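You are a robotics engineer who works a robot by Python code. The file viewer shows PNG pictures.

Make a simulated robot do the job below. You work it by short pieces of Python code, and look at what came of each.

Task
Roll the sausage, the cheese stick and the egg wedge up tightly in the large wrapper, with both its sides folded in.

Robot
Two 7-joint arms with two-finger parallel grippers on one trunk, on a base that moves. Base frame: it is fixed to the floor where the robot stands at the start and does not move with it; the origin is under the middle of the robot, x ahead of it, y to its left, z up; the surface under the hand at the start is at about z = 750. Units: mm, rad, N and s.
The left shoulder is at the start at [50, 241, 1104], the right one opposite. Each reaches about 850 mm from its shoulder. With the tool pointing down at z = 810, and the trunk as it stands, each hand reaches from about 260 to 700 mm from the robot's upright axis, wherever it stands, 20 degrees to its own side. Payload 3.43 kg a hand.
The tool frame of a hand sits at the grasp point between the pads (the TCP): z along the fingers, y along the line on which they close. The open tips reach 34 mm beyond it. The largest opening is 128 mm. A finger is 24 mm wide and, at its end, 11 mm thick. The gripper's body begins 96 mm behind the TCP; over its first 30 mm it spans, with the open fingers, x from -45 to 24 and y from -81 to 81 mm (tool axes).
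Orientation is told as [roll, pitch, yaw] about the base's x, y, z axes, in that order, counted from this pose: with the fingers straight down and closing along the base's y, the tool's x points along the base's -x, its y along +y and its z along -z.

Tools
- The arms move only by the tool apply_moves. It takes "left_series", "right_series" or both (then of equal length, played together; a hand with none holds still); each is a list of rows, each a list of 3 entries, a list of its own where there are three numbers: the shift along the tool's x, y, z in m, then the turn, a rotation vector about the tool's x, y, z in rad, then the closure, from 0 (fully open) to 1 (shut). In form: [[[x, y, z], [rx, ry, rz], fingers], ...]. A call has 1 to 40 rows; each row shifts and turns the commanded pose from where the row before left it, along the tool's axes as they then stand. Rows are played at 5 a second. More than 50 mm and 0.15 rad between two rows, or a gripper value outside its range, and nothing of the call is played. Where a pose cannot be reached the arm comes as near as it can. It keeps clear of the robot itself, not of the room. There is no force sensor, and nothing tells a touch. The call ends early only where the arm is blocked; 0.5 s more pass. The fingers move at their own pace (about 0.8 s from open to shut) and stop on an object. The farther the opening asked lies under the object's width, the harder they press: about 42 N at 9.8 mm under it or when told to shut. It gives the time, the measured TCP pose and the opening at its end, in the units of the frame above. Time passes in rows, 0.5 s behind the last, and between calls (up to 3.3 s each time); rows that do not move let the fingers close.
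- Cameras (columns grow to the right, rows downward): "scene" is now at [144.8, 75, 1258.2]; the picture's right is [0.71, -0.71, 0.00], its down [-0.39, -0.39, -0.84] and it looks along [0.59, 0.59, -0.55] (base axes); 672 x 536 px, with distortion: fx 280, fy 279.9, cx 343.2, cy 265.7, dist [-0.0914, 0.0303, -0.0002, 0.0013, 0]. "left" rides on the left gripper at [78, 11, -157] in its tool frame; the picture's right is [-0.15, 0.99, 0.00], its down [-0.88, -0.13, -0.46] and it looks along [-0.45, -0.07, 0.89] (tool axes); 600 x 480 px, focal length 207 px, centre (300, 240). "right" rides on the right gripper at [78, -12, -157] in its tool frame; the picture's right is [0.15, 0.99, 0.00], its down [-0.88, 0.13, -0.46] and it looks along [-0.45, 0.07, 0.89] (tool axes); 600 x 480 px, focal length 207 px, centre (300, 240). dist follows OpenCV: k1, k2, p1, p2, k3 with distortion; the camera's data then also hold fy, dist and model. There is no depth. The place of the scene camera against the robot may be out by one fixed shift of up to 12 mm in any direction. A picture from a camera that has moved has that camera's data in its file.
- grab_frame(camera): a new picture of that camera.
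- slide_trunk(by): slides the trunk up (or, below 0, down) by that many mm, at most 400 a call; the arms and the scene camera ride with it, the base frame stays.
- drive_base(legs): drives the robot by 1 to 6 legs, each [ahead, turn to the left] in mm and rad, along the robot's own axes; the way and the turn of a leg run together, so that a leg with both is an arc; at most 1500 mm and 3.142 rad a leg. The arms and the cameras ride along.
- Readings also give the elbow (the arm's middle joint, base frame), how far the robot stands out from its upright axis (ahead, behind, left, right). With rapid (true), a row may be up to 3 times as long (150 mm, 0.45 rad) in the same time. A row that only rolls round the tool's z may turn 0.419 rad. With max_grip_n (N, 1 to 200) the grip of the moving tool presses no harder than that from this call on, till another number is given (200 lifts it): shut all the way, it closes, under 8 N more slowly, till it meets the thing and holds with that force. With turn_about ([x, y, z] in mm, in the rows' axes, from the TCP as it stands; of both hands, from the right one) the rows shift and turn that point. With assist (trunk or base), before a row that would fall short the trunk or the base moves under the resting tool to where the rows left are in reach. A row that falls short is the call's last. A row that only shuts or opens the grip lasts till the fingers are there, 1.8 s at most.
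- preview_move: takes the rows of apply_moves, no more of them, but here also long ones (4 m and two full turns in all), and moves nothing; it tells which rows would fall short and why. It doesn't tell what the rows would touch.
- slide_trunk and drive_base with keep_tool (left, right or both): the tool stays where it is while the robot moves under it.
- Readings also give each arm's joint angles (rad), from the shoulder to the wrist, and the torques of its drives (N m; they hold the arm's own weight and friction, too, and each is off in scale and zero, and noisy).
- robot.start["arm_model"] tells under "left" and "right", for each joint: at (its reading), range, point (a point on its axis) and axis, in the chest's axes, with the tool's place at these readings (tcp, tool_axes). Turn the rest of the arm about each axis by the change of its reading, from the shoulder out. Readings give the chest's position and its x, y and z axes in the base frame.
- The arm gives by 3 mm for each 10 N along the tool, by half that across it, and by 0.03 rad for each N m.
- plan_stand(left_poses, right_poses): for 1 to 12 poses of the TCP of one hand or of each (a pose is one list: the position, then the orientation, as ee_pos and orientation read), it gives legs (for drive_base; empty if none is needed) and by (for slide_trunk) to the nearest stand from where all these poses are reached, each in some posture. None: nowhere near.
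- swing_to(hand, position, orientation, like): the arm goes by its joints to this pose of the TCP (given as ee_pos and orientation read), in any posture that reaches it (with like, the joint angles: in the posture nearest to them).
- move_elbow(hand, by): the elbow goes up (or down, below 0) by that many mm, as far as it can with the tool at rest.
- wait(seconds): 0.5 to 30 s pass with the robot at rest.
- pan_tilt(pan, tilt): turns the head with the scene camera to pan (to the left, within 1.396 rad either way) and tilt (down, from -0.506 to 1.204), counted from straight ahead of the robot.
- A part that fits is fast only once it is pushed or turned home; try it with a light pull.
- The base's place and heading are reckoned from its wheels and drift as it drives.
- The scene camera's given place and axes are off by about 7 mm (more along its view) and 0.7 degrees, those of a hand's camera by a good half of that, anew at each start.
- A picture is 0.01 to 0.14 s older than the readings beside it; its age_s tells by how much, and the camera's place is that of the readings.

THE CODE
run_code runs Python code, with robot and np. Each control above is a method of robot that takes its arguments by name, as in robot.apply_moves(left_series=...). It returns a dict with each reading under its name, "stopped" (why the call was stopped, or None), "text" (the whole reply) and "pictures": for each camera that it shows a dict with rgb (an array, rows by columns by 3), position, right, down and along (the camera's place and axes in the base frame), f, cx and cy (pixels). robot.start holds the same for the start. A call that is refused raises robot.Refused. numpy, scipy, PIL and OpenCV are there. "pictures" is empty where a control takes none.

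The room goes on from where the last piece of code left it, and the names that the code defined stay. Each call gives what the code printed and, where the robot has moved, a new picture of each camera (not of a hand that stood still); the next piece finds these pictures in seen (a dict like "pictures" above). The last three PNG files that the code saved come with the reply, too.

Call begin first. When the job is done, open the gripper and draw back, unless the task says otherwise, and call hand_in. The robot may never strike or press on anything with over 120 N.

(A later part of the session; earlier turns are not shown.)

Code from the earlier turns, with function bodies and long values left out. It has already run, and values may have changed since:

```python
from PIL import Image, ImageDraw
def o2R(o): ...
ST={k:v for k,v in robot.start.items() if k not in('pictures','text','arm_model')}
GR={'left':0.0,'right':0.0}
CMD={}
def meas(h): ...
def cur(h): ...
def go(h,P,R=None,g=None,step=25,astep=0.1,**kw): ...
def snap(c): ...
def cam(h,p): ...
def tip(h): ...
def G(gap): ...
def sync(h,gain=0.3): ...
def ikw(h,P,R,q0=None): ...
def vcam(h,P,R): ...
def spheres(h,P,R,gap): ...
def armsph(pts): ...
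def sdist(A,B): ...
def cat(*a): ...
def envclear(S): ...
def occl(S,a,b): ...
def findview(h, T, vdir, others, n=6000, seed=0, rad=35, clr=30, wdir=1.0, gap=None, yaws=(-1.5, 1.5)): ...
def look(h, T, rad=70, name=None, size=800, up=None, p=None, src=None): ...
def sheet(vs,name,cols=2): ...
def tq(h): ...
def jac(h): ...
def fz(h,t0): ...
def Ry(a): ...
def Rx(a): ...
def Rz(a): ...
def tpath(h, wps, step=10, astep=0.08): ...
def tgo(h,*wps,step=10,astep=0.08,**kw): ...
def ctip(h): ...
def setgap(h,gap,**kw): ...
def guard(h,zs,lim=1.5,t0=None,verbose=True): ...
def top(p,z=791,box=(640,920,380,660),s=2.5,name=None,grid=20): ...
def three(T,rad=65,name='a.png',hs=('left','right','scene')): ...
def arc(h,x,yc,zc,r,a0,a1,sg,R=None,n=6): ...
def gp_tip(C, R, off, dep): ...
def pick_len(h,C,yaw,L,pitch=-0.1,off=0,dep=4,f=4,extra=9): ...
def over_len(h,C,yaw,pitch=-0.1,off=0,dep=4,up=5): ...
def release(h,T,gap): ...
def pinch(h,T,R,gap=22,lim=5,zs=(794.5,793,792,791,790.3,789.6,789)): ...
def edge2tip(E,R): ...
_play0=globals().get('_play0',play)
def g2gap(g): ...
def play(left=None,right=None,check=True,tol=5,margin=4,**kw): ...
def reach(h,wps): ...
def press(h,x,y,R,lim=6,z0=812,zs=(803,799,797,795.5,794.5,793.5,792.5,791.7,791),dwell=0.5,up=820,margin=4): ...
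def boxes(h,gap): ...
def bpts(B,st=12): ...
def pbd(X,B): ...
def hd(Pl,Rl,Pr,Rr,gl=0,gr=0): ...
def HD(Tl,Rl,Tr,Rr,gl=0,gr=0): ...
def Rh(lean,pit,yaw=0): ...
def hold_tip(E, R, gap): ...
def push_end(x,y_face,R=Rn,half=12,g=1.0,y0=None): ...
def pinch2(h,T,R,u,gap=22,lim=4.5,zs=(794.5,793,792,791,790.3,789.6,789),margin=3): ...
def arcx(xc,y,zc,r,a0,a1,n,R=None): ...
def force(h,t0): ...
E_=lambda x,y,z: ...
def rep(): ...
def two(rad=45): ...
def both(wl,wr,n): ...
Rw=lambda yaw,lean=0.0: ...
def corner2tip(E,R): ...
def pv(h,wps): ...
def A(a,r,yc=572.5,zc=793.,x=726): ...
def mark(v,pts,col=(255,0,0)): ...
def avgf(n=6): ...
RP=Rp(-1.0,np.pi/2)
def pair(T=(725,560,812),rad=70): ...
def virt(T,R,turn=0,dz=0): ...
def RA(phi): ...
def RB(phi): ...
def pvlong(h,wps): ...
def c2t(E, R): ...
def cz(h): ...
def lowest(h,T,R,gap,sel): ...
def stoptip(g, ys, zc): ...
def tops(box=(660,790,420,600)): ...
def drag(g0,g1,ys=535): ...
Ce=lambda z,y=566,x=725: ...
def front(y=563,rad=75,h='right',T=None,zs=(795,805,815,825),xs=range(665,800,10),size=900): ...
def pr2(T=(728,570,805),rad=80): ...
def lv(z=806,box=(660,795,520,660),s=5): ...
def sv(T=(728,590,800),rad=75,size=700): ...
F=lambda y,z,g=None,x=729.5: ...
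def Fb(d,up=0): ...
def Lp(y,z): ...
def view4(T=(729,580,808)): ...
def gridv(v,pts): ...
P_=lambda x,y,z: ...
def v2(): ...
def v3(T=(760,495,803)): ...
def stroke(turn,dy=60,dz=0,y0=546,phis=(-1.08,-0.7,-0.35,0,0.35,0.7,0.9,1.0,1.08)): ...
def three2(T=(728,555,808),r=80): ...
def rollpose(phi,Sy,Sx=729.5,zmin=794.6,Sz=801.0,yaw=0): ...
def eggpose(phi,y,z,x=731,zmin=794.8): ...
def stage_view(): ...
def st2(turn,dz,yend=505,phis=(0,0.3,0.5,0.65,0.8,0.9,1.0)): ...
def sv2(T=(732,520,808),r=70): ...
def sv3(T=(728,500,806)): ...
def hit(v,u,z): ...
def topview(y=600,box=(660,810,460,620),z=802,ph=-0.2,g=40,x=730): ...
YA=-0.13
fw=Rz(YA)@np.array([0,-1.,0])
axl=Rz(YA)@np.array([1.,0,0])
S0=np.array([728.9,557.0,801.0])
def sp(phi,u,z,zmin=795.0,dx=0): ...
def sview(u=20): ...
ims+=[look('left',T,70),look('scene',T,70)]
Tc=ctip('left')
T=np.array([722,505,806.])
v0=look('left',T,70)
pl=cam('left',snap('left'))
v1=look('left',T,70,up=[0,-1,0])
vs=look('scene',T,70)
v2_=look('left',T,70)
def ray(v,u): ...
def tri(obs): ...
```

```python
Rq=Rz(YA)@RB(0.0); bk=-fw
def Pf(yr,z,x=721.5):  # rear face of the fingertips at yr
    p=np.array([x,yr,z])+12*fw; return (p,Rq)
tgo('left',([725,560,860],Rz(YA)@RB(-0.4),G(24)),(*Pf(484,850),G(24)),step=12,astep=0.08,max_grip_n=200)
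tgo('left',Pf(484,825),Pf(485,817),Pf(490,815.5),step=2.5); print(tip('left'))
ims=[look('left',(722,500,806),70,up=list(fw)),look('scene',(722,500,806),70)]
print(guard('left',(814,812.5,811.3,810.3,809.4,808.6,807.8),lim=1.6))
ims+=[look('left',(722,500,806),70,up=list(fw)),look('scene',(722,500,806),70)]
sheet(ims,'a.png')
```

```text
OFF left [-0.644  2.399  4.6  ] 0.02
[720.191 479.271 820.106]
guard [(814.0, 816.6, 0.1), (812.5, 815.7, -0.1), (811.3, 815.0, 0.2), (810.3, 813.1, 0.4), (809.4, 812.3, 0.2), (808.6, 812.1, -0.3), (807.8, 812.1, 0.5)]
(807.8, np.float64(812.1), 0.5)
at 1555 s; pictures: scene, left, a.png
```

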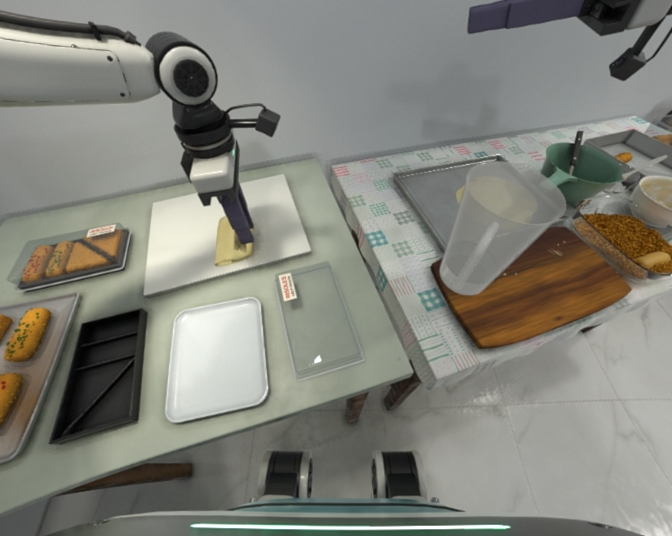

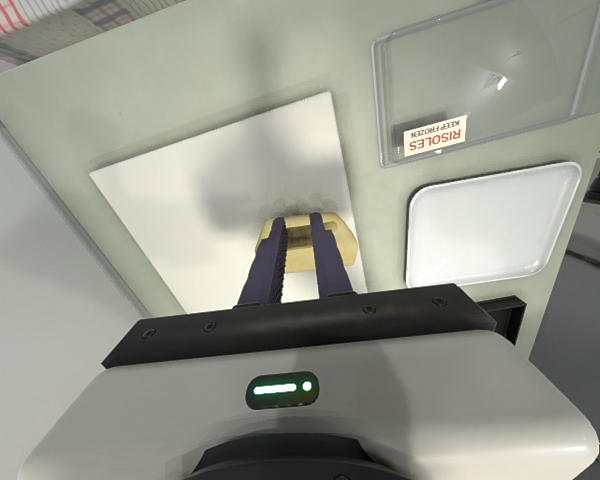

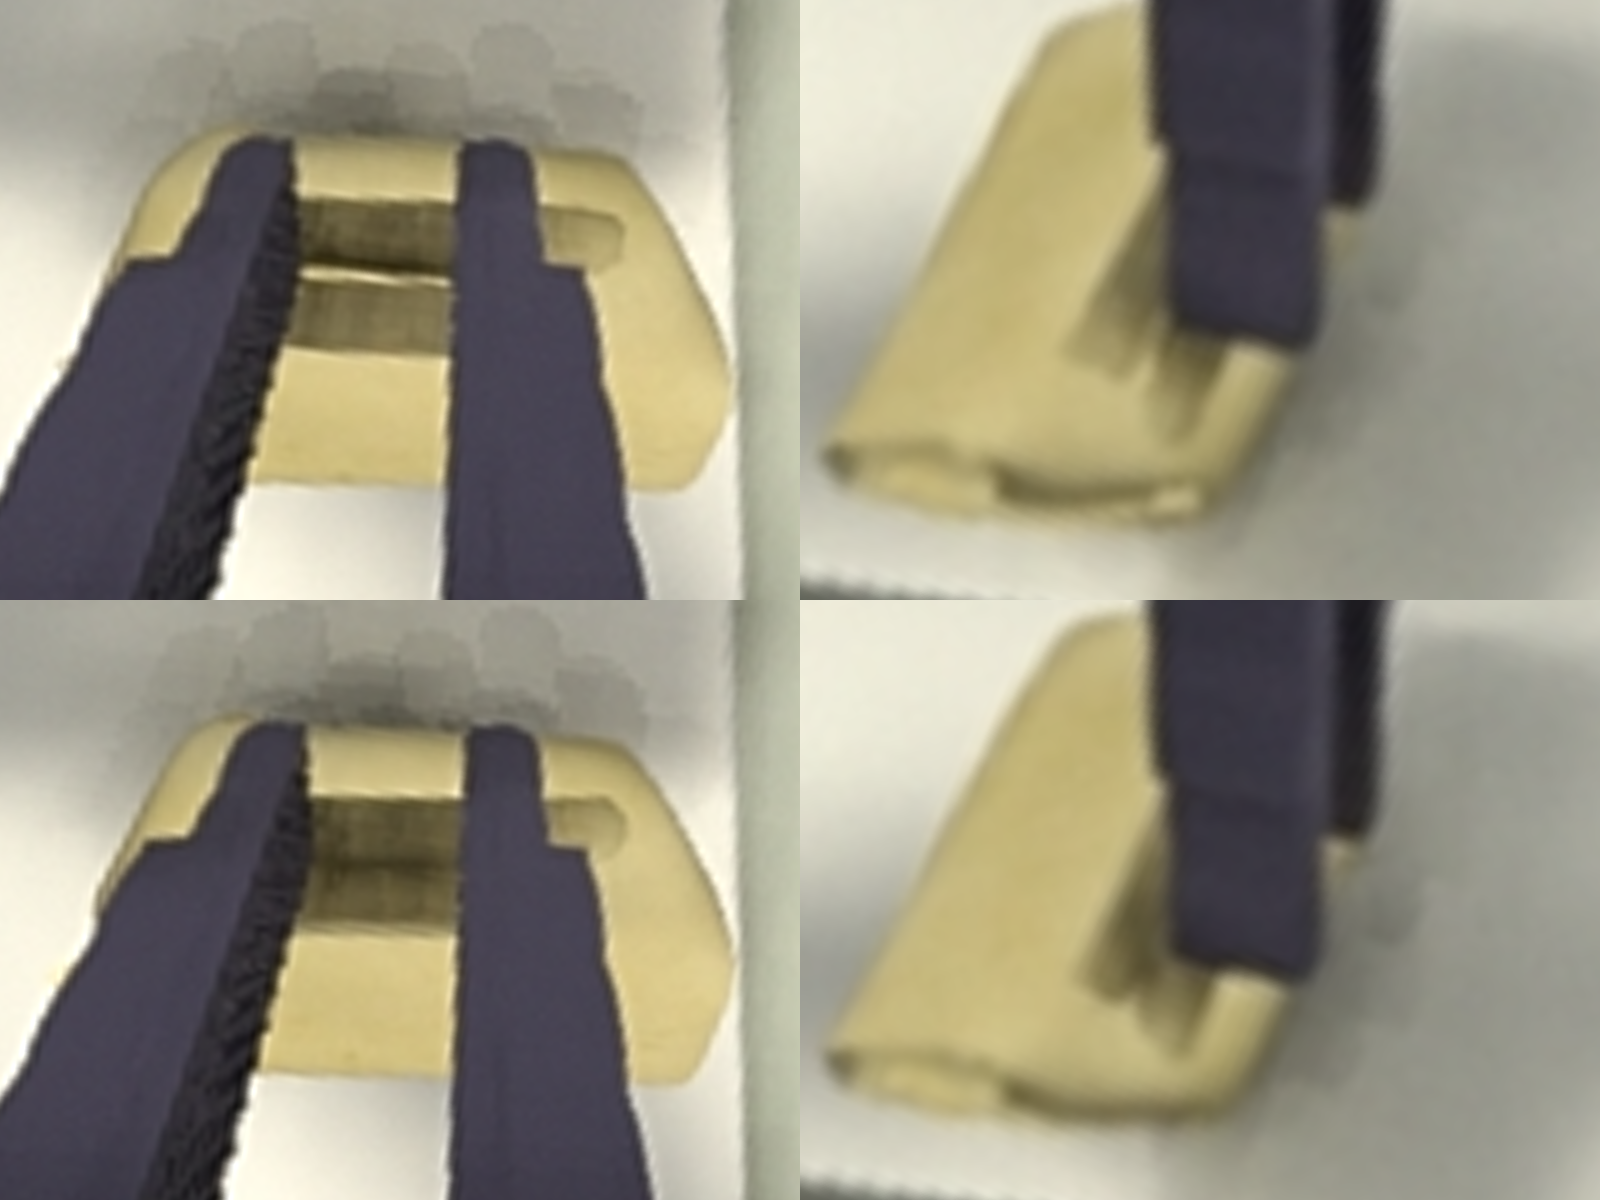

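```python
print(ctip('left'),tip('left'))
print(guard('left',(807,806.2,805.4,804.6,803.8),lim=1.5))
T=ctip('left'); tl=tq('left')
tgo('left',(T+10*bk+np.array([0,0,-0.5]),),(T+20*bk+np.array([0,0,-1.0]),),step=1.5,check=False,tol=9); print(tip('left'),force('left',tl))
sheet([look('left',(722,505,806),70,up=list(fw)),look('scene',(722,505,806),70)],'a.png')
pl=cam('left',snap('left')); print(pl['position']); top(pl,800,(660,810,430,590),5.5,None,10).save('b.png')
```

```text
[719.944 478.101 807.8  ] [720.891 479.171 812.106]
guard [(807.0, 811.8, -0.0), (806.2, 811.4, 0.6), (805.4, 810.4, 1.9)]
(805.4, np.float64(810.4), 1.9)
[721.747 497.308 809.807] [-1.6  0.7 -1.1]
[ 699.956  421.641 1008.481]
at 1565 s; pictures: scene, left, a.png, b.png
```

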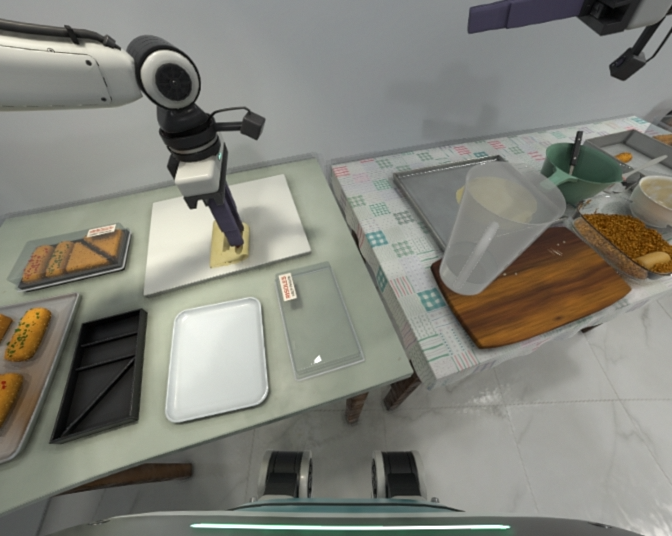

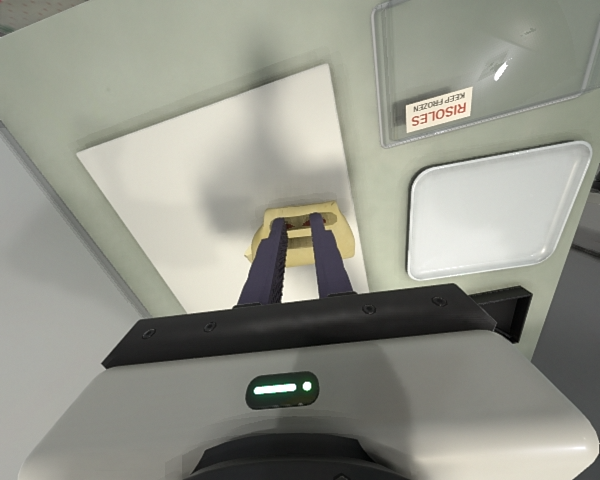

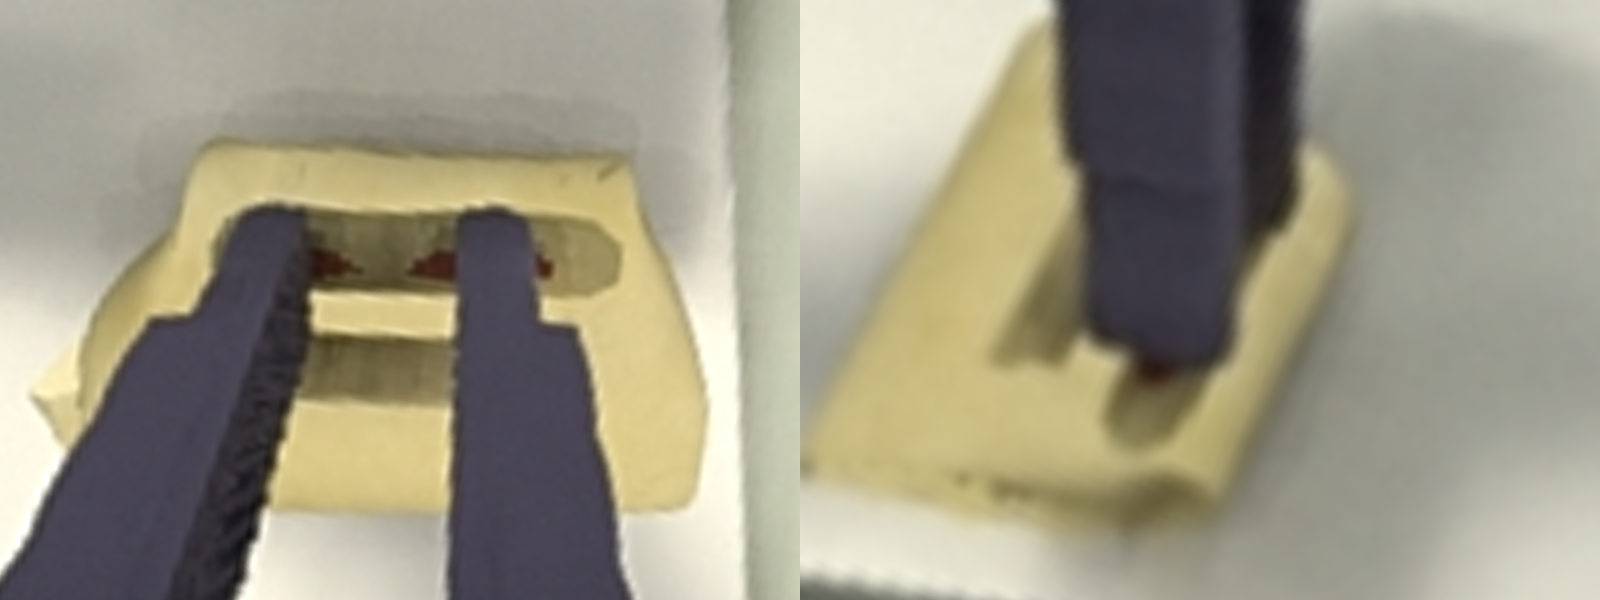

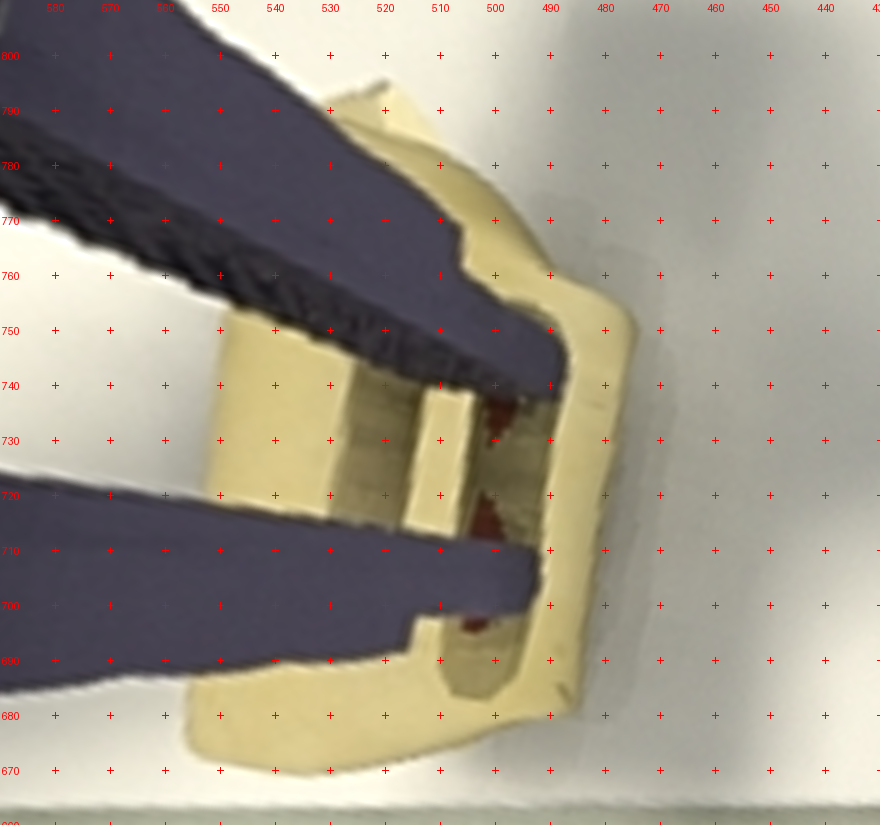

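```python
import inspect
print(tip('left'),ctip('left'),ST['left_finger_gap'],GR)
T=np.array([721,510,806.])
v1=look('left',T,70,up=list(fw)); v2=look('scene',T,70)
sheet([v1,v2],'a.png')
Image.fromarray(snap('scene')['rgb']).save('b.png')
Image.fromarray(snap('left')['rgb']).save('c.png')
print(fw,bk,axl,RP)
```

```text
[721.747 497.308 809.807] [722.537 497.932 804.4  ] 23.9 {'left': 0.8125, 'right': 1.0}
[-0.13  -0.992  0.   ] [ 0.13   0.992 -0.   ] [ 0.992 -0.13   0.   ] [[-0.    -1.     0.   ]
 [-0.54   0.     0.841]
 [-0.841  0.    -0.54 ]]
at 1569 s; pictures: a.png, b.png, c.png
```

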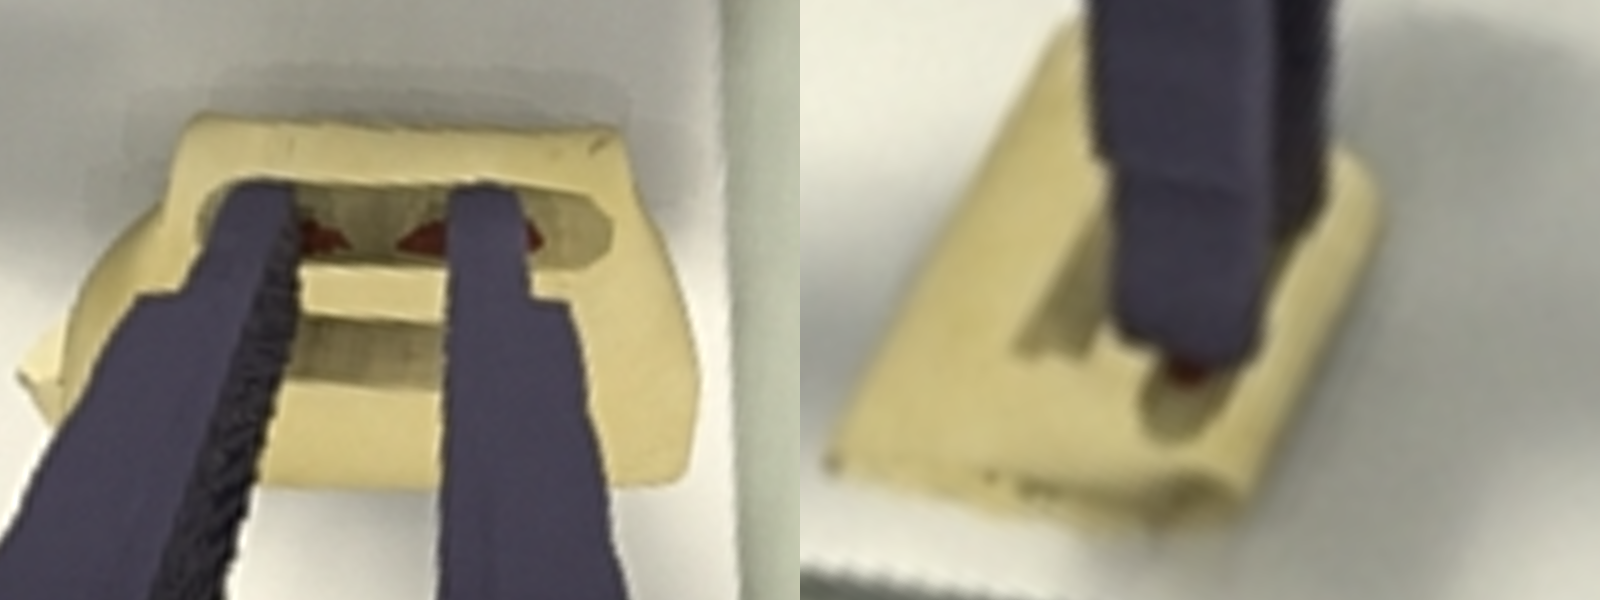

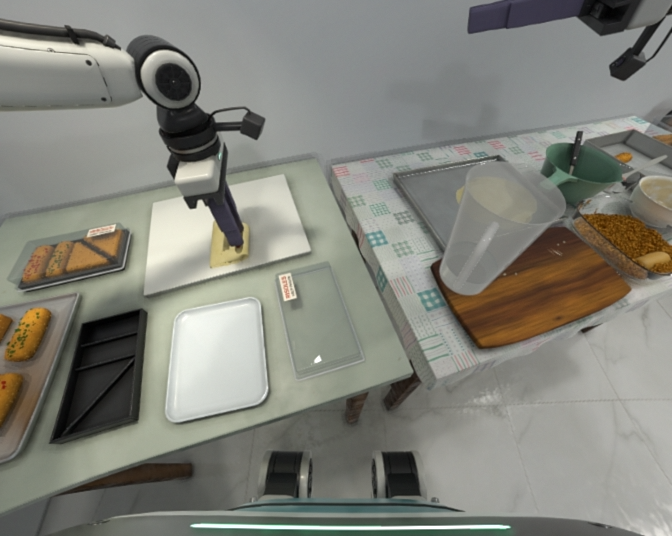

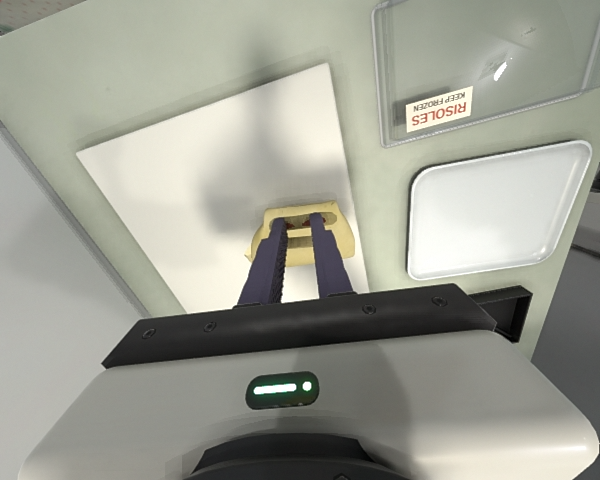

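```python
R0=Rz(YA)@RB(0)
T=ctip('left').copy(); t0=tq('left')
tgo('left',(T+12*bk,R0),step=2,check=False,tol=9)
print(tip('left'),ctip('left'),force('left',t0))
T=np.array([721,515,806.])
v1=look('left',T,70,up=list(fw)); v2=look('scene',T,70)
sheet([v1,v2],'a.png')
```

```text
OFF left [-0.493 -1.231  5.6  ] 1.441
[723.701 507.798 810.01 ] [724.093 509.831 804.4  ] [ 0.3  0.9 -1.7]
at 1571 s; pictures: scene, left, a.png
```

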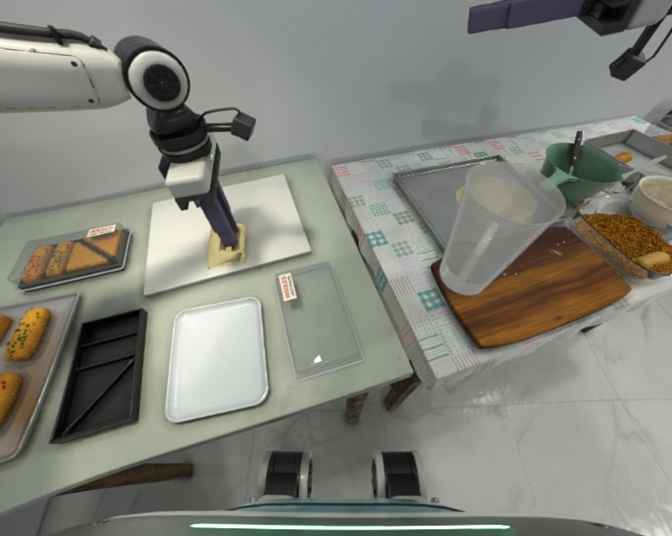

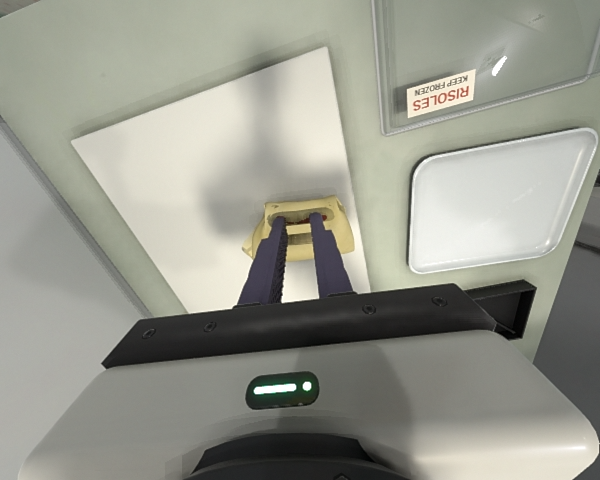

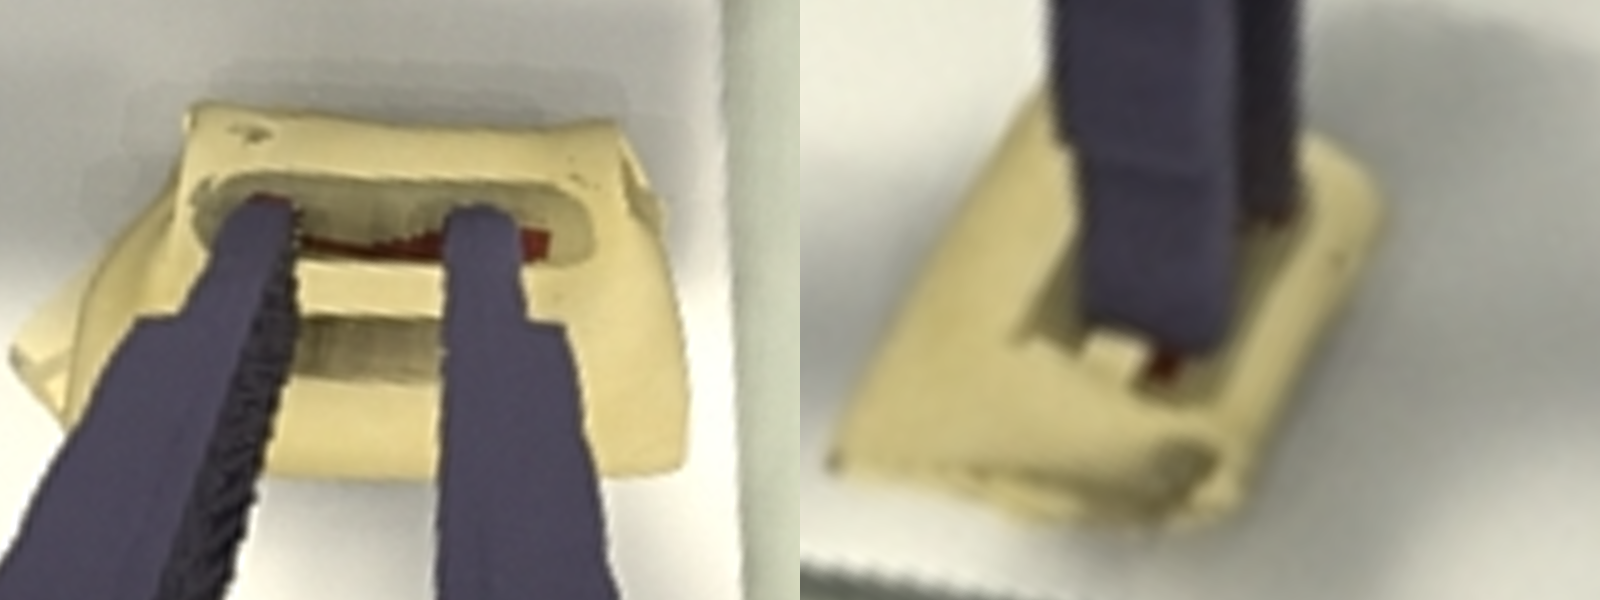

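```python
T=ctip('left').copy(); t0=tq('left')
tgo('left',(T+8*bk,R0),step=2,check=False,tol=9)
print(tip('left'),ctip('left'),force('left',t0))
T=np.array([721,518,806.])
v1=look('left',T,70,up=list(fw)); v2=look('scene',T,70)
sheet([v1,v2],'c.png')
T=ctip('left').copy()
tgo('left',([T[0],T[1],835],R0),step=4,check=False,tol=9)
print(tip('left'),ctip('left'))
pl=topview(585,(650,810,450,600),803)
```

```text
OFF left [-0.83   0.636  5.8  ] 1.442
[724.343 517.675 810.208] [725.13  517.764 804.4  ] [-0.4 -1.6 -0.2]
OFF left [-0.73   1.036  2.   ] 1.441
[724.451 518.142 837.006] [725.13  517.764 835.   ]
Traceback (most recent call last):
  File "code275", line 3, in topview
    tgo('left',([x,y,852],RB(ph),G(g)),step=12,max_grip_n=200)
    ~~~^^^^^^^^^^^^^^^^^^^^^^^^^^^^^^^^^^^^^^^^^^^^^^^^^^^^^^^
  File "code30", line 14, in tgo
    def tgo(h,*wps,step=10,astep=0.08,**kw): return play(**{h:tpath(h,wps,step,astep)},**kw)
                                                    ~~~~^^^^^^^^^^^^^^^^^^^^^^^^^^^^^^^^^^^^
  File "code108", line 15, in play
    return _play0(left=left,right=right,check=check,tol=tol,**kw)
  File "code22", line 18, in play
    raise RuntimeError('preview: '+pv['text'])
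RuntimeError: preview: left hand would fall short: row 11, 12, 13, 14, 15, 16, 17, 18, 19, 20 (row 11: joint 3, 7 at its end (1 is at the shoulder); short by 3.0 mm and 0.07 rad; another posture of the arm reaches the last pose; with assist the robot looks for a place from which the rows are in reach)
at 1579 s; pictures: scene, left, c.png
```

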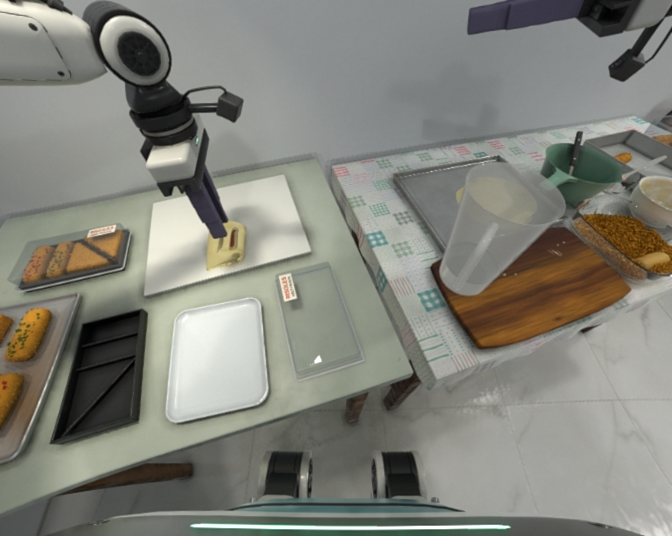

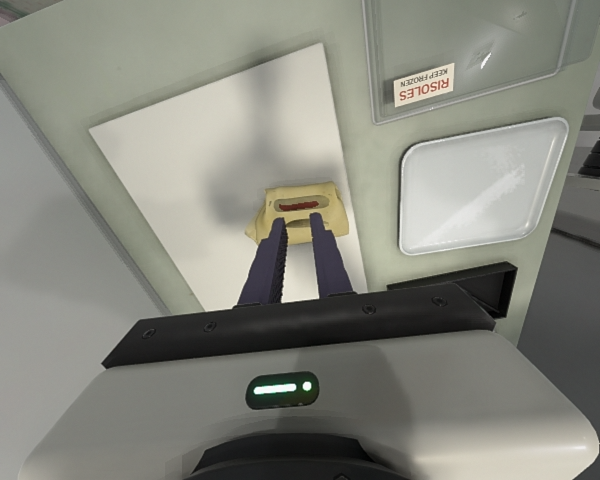

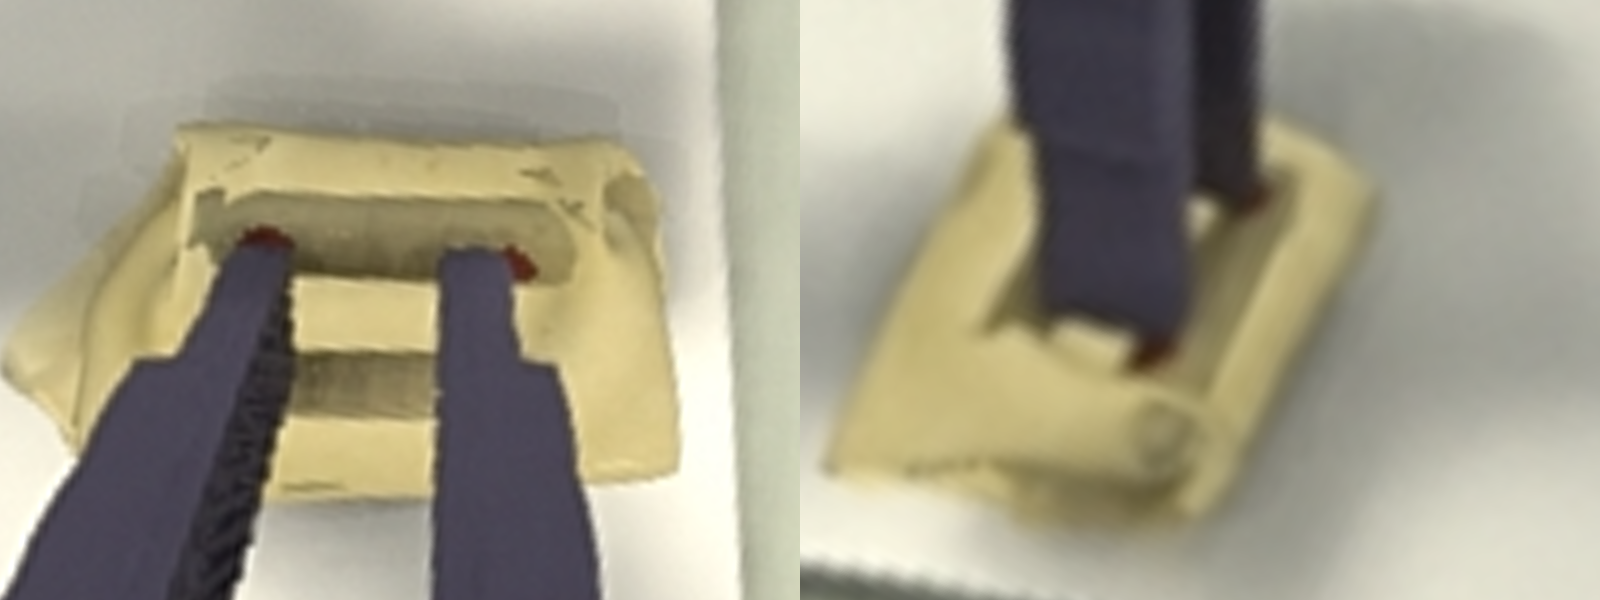

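```python
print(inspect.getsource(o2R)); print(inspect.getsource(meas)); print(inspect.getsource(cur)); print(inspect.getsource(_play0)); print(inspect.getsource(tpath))
print(R0)
R0=np.diag([-1.,1.,-1.])
print(meas('left')[1]); print(CMD['left'][1]); print(Rz(YA)@RB(0))
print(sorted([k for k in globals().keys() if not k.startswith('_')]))
```

```text
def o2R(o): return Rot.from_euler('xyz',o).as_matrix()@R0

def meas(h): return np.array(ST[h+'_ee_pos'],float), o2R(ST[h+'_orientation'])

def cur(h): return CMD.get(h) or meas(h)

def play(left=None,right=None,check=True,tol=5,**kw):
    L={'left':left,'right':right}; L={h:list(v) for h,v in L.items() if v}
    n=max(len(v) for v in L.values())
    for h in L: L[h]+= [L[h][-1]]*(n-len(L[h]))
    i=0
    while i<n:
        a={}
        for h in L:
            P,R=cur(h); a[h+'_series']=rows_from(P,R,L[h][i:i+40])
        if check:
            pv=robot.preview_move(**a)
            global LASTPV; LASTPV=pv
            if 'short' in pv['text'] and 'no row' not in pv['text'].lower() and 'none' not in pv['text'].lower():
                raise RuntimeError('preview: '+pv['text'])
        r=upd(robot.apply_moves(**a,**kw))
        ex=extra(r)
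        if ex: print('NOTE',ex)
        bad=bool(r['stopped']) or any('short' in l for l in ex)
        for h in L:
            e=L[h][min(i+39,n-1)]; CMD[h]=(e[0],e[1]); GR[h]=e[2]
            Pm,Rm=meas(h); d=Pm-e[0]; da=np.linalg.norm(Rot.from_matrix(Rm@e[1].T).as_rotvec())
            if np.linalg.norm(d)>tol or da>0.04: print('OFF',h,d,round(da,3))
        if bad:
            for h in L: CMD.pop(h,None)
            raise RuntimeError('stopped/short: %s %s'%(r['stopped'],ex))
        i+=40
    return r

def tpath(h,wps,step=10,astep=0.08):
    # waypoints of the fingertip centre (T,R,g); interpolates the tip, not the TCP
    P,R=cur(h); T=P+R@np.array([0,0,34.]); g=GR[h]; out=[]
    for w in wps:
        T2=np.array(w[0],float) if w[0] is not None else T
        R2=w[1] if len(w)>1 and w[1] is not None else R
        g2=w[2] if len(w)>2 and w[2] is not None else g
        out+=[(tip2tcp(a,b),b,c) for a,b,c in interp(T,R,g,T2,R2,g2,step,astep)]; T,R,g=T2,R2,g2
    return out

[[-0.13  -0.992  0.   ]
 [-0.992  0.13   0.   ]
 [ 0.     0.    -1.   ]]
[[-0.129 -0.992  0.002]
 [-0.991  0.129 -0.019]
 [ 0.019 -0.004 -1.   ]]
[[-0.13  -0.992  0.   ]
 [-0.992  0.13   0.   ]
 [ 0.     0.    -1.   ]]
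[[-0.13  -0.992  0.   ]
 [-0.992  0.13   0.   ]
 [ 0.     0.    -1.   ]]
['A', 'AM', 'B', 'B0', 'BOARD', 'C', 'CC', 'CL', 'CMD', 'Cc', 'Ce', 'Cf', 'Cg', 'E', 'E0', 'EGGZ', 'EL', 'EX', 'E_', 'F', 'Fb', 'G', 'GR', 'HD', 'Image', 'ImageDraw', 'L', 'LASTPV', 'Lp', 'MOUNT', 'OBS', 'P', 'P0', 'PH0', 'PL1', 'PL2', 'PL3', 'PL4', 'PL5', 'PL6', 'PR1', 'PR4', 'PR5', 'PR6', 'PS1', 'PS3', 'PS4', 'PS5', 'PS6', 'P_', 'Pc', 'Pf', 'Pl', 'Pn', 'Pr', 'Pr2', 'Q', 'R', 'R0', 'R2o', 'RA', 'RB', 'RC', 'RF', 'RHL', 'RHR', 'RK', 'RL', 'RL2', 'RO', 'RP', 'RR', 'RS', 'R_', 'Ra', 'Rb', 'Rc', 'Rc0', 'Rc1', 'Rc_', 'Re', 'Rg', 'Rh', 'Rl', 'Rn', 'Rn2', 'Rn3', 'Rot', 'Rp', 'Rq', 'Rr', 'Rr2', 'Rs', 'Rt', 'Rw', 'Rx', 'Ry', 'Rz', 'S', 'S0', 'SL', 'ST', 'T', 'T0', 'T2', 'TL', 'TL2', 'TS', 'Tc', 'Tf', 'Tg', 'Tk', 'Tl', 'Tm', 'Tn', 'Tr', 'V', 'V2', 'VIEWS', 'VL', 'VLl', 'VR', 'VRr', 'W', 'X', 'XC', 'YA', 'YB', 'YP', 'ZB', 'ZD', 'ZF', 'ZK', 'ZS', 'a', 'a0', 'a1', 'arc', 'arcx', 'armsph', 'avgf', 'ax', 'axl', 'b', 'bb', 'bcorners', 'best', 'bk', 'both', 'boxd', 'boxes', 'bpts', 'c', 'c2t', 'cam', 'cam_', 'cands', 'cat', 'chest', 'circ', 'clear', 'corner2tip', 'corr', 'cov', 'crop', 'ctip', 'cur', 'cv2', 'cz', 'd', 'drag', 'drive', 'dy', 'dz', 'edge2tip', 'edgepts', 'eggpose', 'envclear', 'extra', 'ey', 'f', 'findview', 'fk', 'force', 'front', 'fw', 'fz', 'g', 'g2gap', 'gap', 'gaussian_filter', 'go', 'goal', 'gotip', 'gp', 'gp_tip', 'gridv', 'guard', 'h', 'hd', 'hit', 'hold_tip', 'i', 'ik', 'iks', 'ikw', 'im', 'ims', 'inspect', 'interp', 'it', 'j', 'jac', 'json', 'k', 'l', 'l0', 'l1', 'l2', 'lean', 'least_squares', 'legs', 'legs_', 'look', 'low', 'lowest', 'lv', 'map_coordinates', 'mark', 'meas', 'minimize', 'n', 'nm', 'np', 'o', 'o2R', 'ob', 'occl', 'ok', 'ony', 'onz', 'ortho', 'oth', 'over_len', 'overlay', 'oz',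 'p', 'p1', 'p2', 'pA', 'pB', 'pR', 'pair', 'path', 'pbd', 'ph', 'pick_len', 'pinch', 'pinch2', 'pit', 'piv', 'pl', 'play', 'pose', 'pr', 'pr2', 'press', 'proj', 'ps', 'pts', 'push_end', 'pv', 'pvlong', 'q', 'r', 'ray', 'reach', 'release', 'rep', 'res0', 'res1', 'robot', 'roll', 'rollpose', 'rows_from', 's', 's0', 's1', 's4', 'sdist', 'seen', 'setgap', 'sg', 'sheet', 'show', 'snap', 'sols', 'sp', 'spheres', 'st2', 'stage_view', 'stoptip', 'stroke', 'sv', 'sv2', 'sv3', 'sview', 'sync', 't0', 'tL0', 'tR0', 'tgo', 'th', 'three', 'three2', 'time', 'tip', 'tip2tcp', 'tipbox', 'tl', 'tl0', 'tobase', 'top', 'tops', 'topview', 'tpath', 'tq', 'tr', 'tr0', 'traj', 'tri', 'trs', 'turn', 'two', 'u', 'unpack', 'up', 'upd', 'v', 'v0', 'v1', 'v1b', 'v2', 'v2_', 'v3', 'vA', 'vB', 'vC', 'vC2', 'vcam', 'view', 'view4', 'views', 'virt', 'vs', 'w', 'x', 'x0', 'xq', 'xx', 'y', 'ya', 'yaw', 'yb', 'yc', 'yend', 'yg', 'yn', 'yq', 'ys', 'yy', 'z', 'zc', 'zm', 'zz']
at 1579 s; pictures: none, as the robot has not moved
```

```python
CMD.pop('left',None)
pl=topview(585,(650,810,450,600),803)
print(tip('left'),ctip('left'))
```

```text
[ 719.963  541.994 1059.203]
[730.329 586.512 852.625] [730. 585. 852.]
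at 1580 s; pictures: scene, left, b.png, a.png
```

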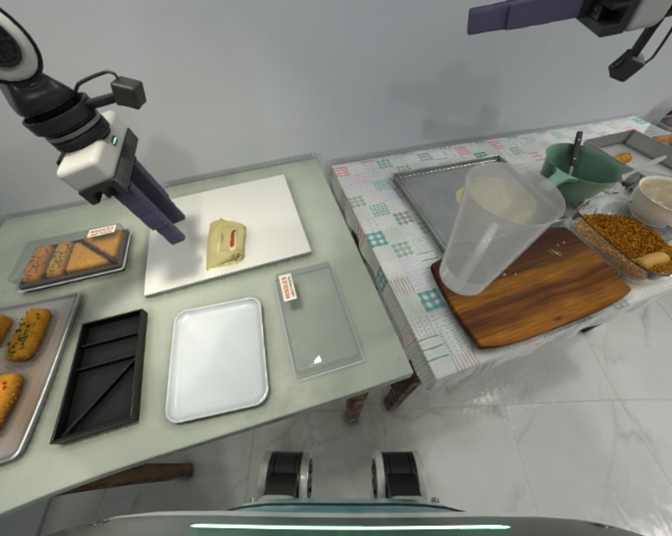

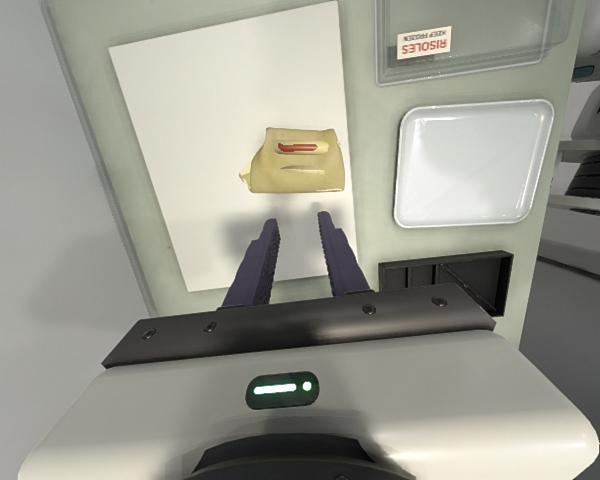

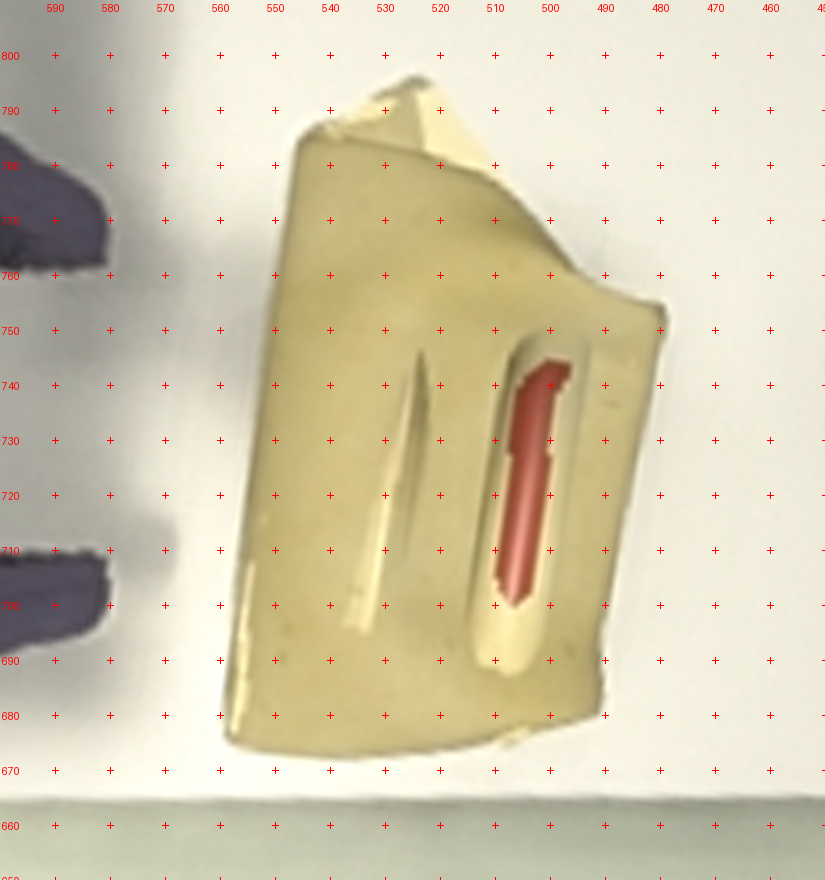

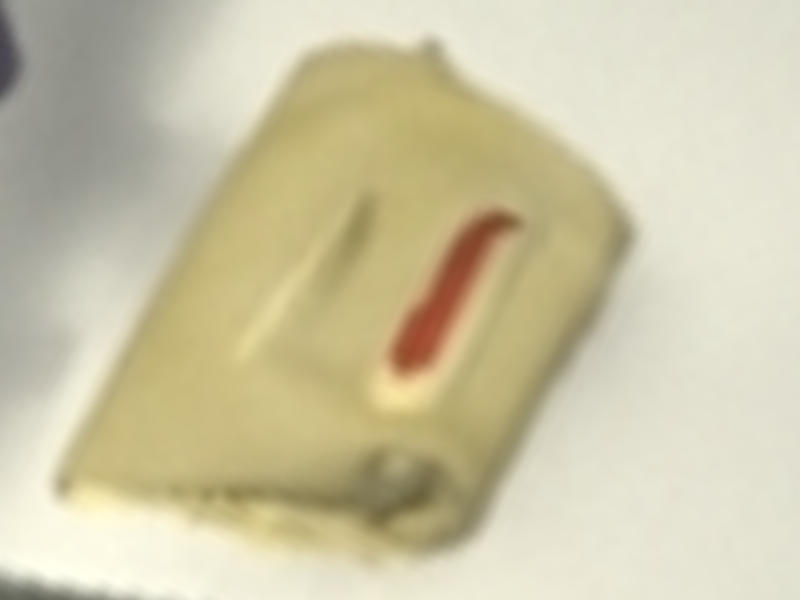

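```python
tgo('left',([722,540,850],Rz(YA)@RB(0.3),G(60)),([722,525,838],Rz(YA)@RB(0.85),G(100)),step=12,max_grip_n=200)
T=np.array([721,505,803.])
v1=look('left',T,70,size=1000); print(v1['position'])
Image.fromarray(v1['rgb']).save('a.png')
vF=v1
```

```text
[686.169 327.956 905.751]
at 1584 s; pictures: scene, left, a.png
```

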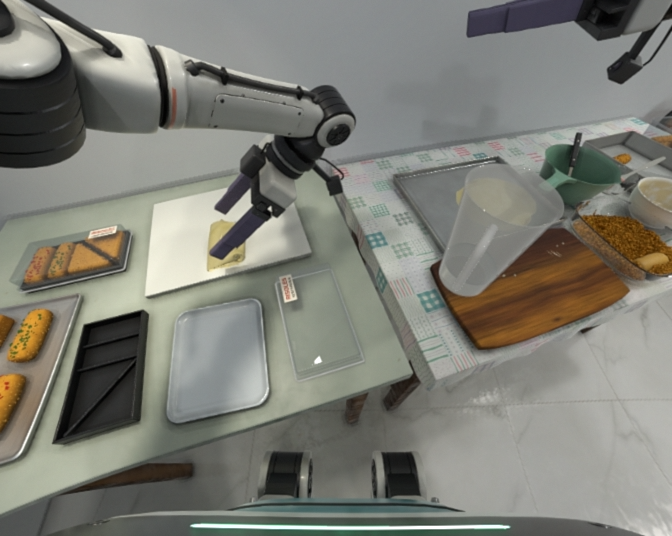

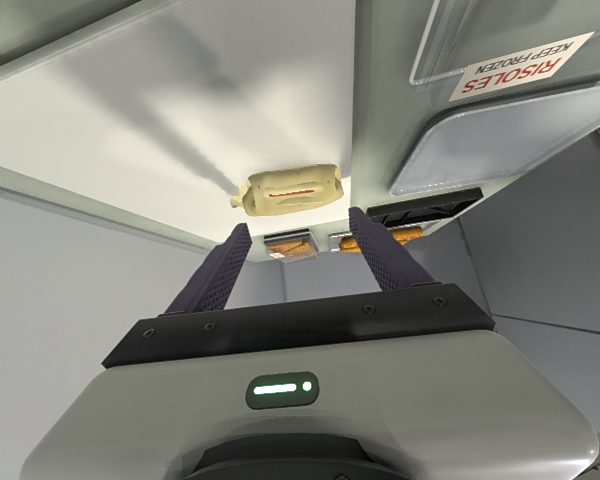

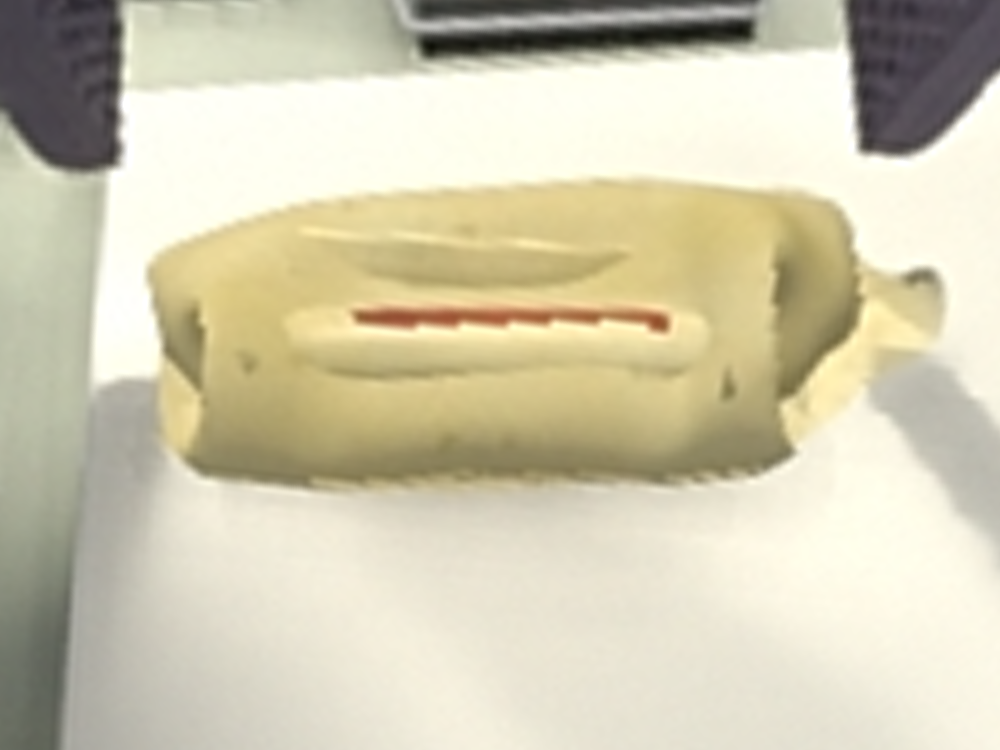

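```python
def onx(v,u,x):
    o,d=ray(v,u); return np.round(o+d*(x-o[0])/d[0],1)
def ony_(v,u,y):
    o,d=ray(v,u); return np.round(o+d*(y-o[1])/d[1],1)
Ct=pl['position']
def tri2(Pt,u):
    # top-view point (on z=803 plane) with a pixel of vF
    o1=Ct; d1=np.array(Pt,float)-o1; d1/=np.linalg.norm(d1)
    o2,d2=ray(vF,u); d2=d2/np.linalg.norm(d2)
    A=np.zeros((3,3)); b=np.zeros(3)
    for o,d in [(o1,d1),(o2,d2)]:
        M=np.eye(3)-np.outer(d,d); A+=M; b+=M@o
    return np.round(np.linalg.solve(A,b),1)
print('red mid',tri2([722,503.5,803],(510,316)))
print('red near end',tri2([700,506.5,803],(355,318)))
print('red far end',tri2([744,498,803],(668,325)))
print('patch front',tri2([720,497.8,803],(500,365)))
print('cheese ridge',tri2([720,528.5,803],(490,238)), 'cheese front bound',tri2([720,524,803],(490,287)))
print('front bottom',hit(vF,(500,485),793), hit(vF,(200,474),793),hit(vF,(790,465),793))
print('top silhouette',[ony_(vF,(500,186),y) for y in (530,535,540,545)])
```

```text
red mid [722.1 504.8 812.2]
red near end [701.1 507.8 812.6]
red far end [743.2 499.5 811.5]
patch front [719.9 498.7 808.2]
cheese ridge [722.  528.7 813.3] cheese front bound [721.6 524.  807.4]
front bottom [718.6 492.6 793. ] [678.6 503.2 793. ] [759.  489.7 793. ]
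top silhouette [array([725.9, 530. , 820.9]), array([726.9, 535. , 818.8]), array([727.9, 540. , 816.7]), array([728.9, 545. , 814.6])]
at 1584 s; pictures: none, as the robot has not moved
```

```python
Rb4=Rz(YA)@RB(-0.4)
def Cb(y,z,x=None):
    x=720+(y-504.5)*0.131 if x is None else x
    return (c2t([x,y,z],Rb4),Rb4)
print(Rb4, Cb(480,796.5))
tgo('left',([721,505,845],Rz(YA)@RB(0.2),G(32)),(Cb(472,830)[0],Rb4,G(32)),Cb(476,803),step=10,max_grip_n=200)
print(tip('left')-ctip('left'),ST['left_finger_gap'])
sync('left',1.0)
tgo('left',Cb(479,797),step=3,check=False)
print(tip('left')-ctip('left'))
T=np.array([721,500,803.])
sheet([look('left',T,60,up=list(fw)),look('scene',T,60)],'a.png')
```

```text
[[-0.119 -0.992 -0.05 ]
 [-0.913  0.13  -0.386]
 [ 0.389 -0.    -0.921]] (array([715.358, 469.041, 801.173]), array([[-0.119, -0.992, -0.05 ],
       [-0.913,  0.13 , -0.386],
       [ 0.389, -0.   , -0.921]]))
[ 1.404 -0.236  0.512] 31.9
[-1.235  1.33  -0.089]
at 1589 s; pictures: scene, left, a.png
```

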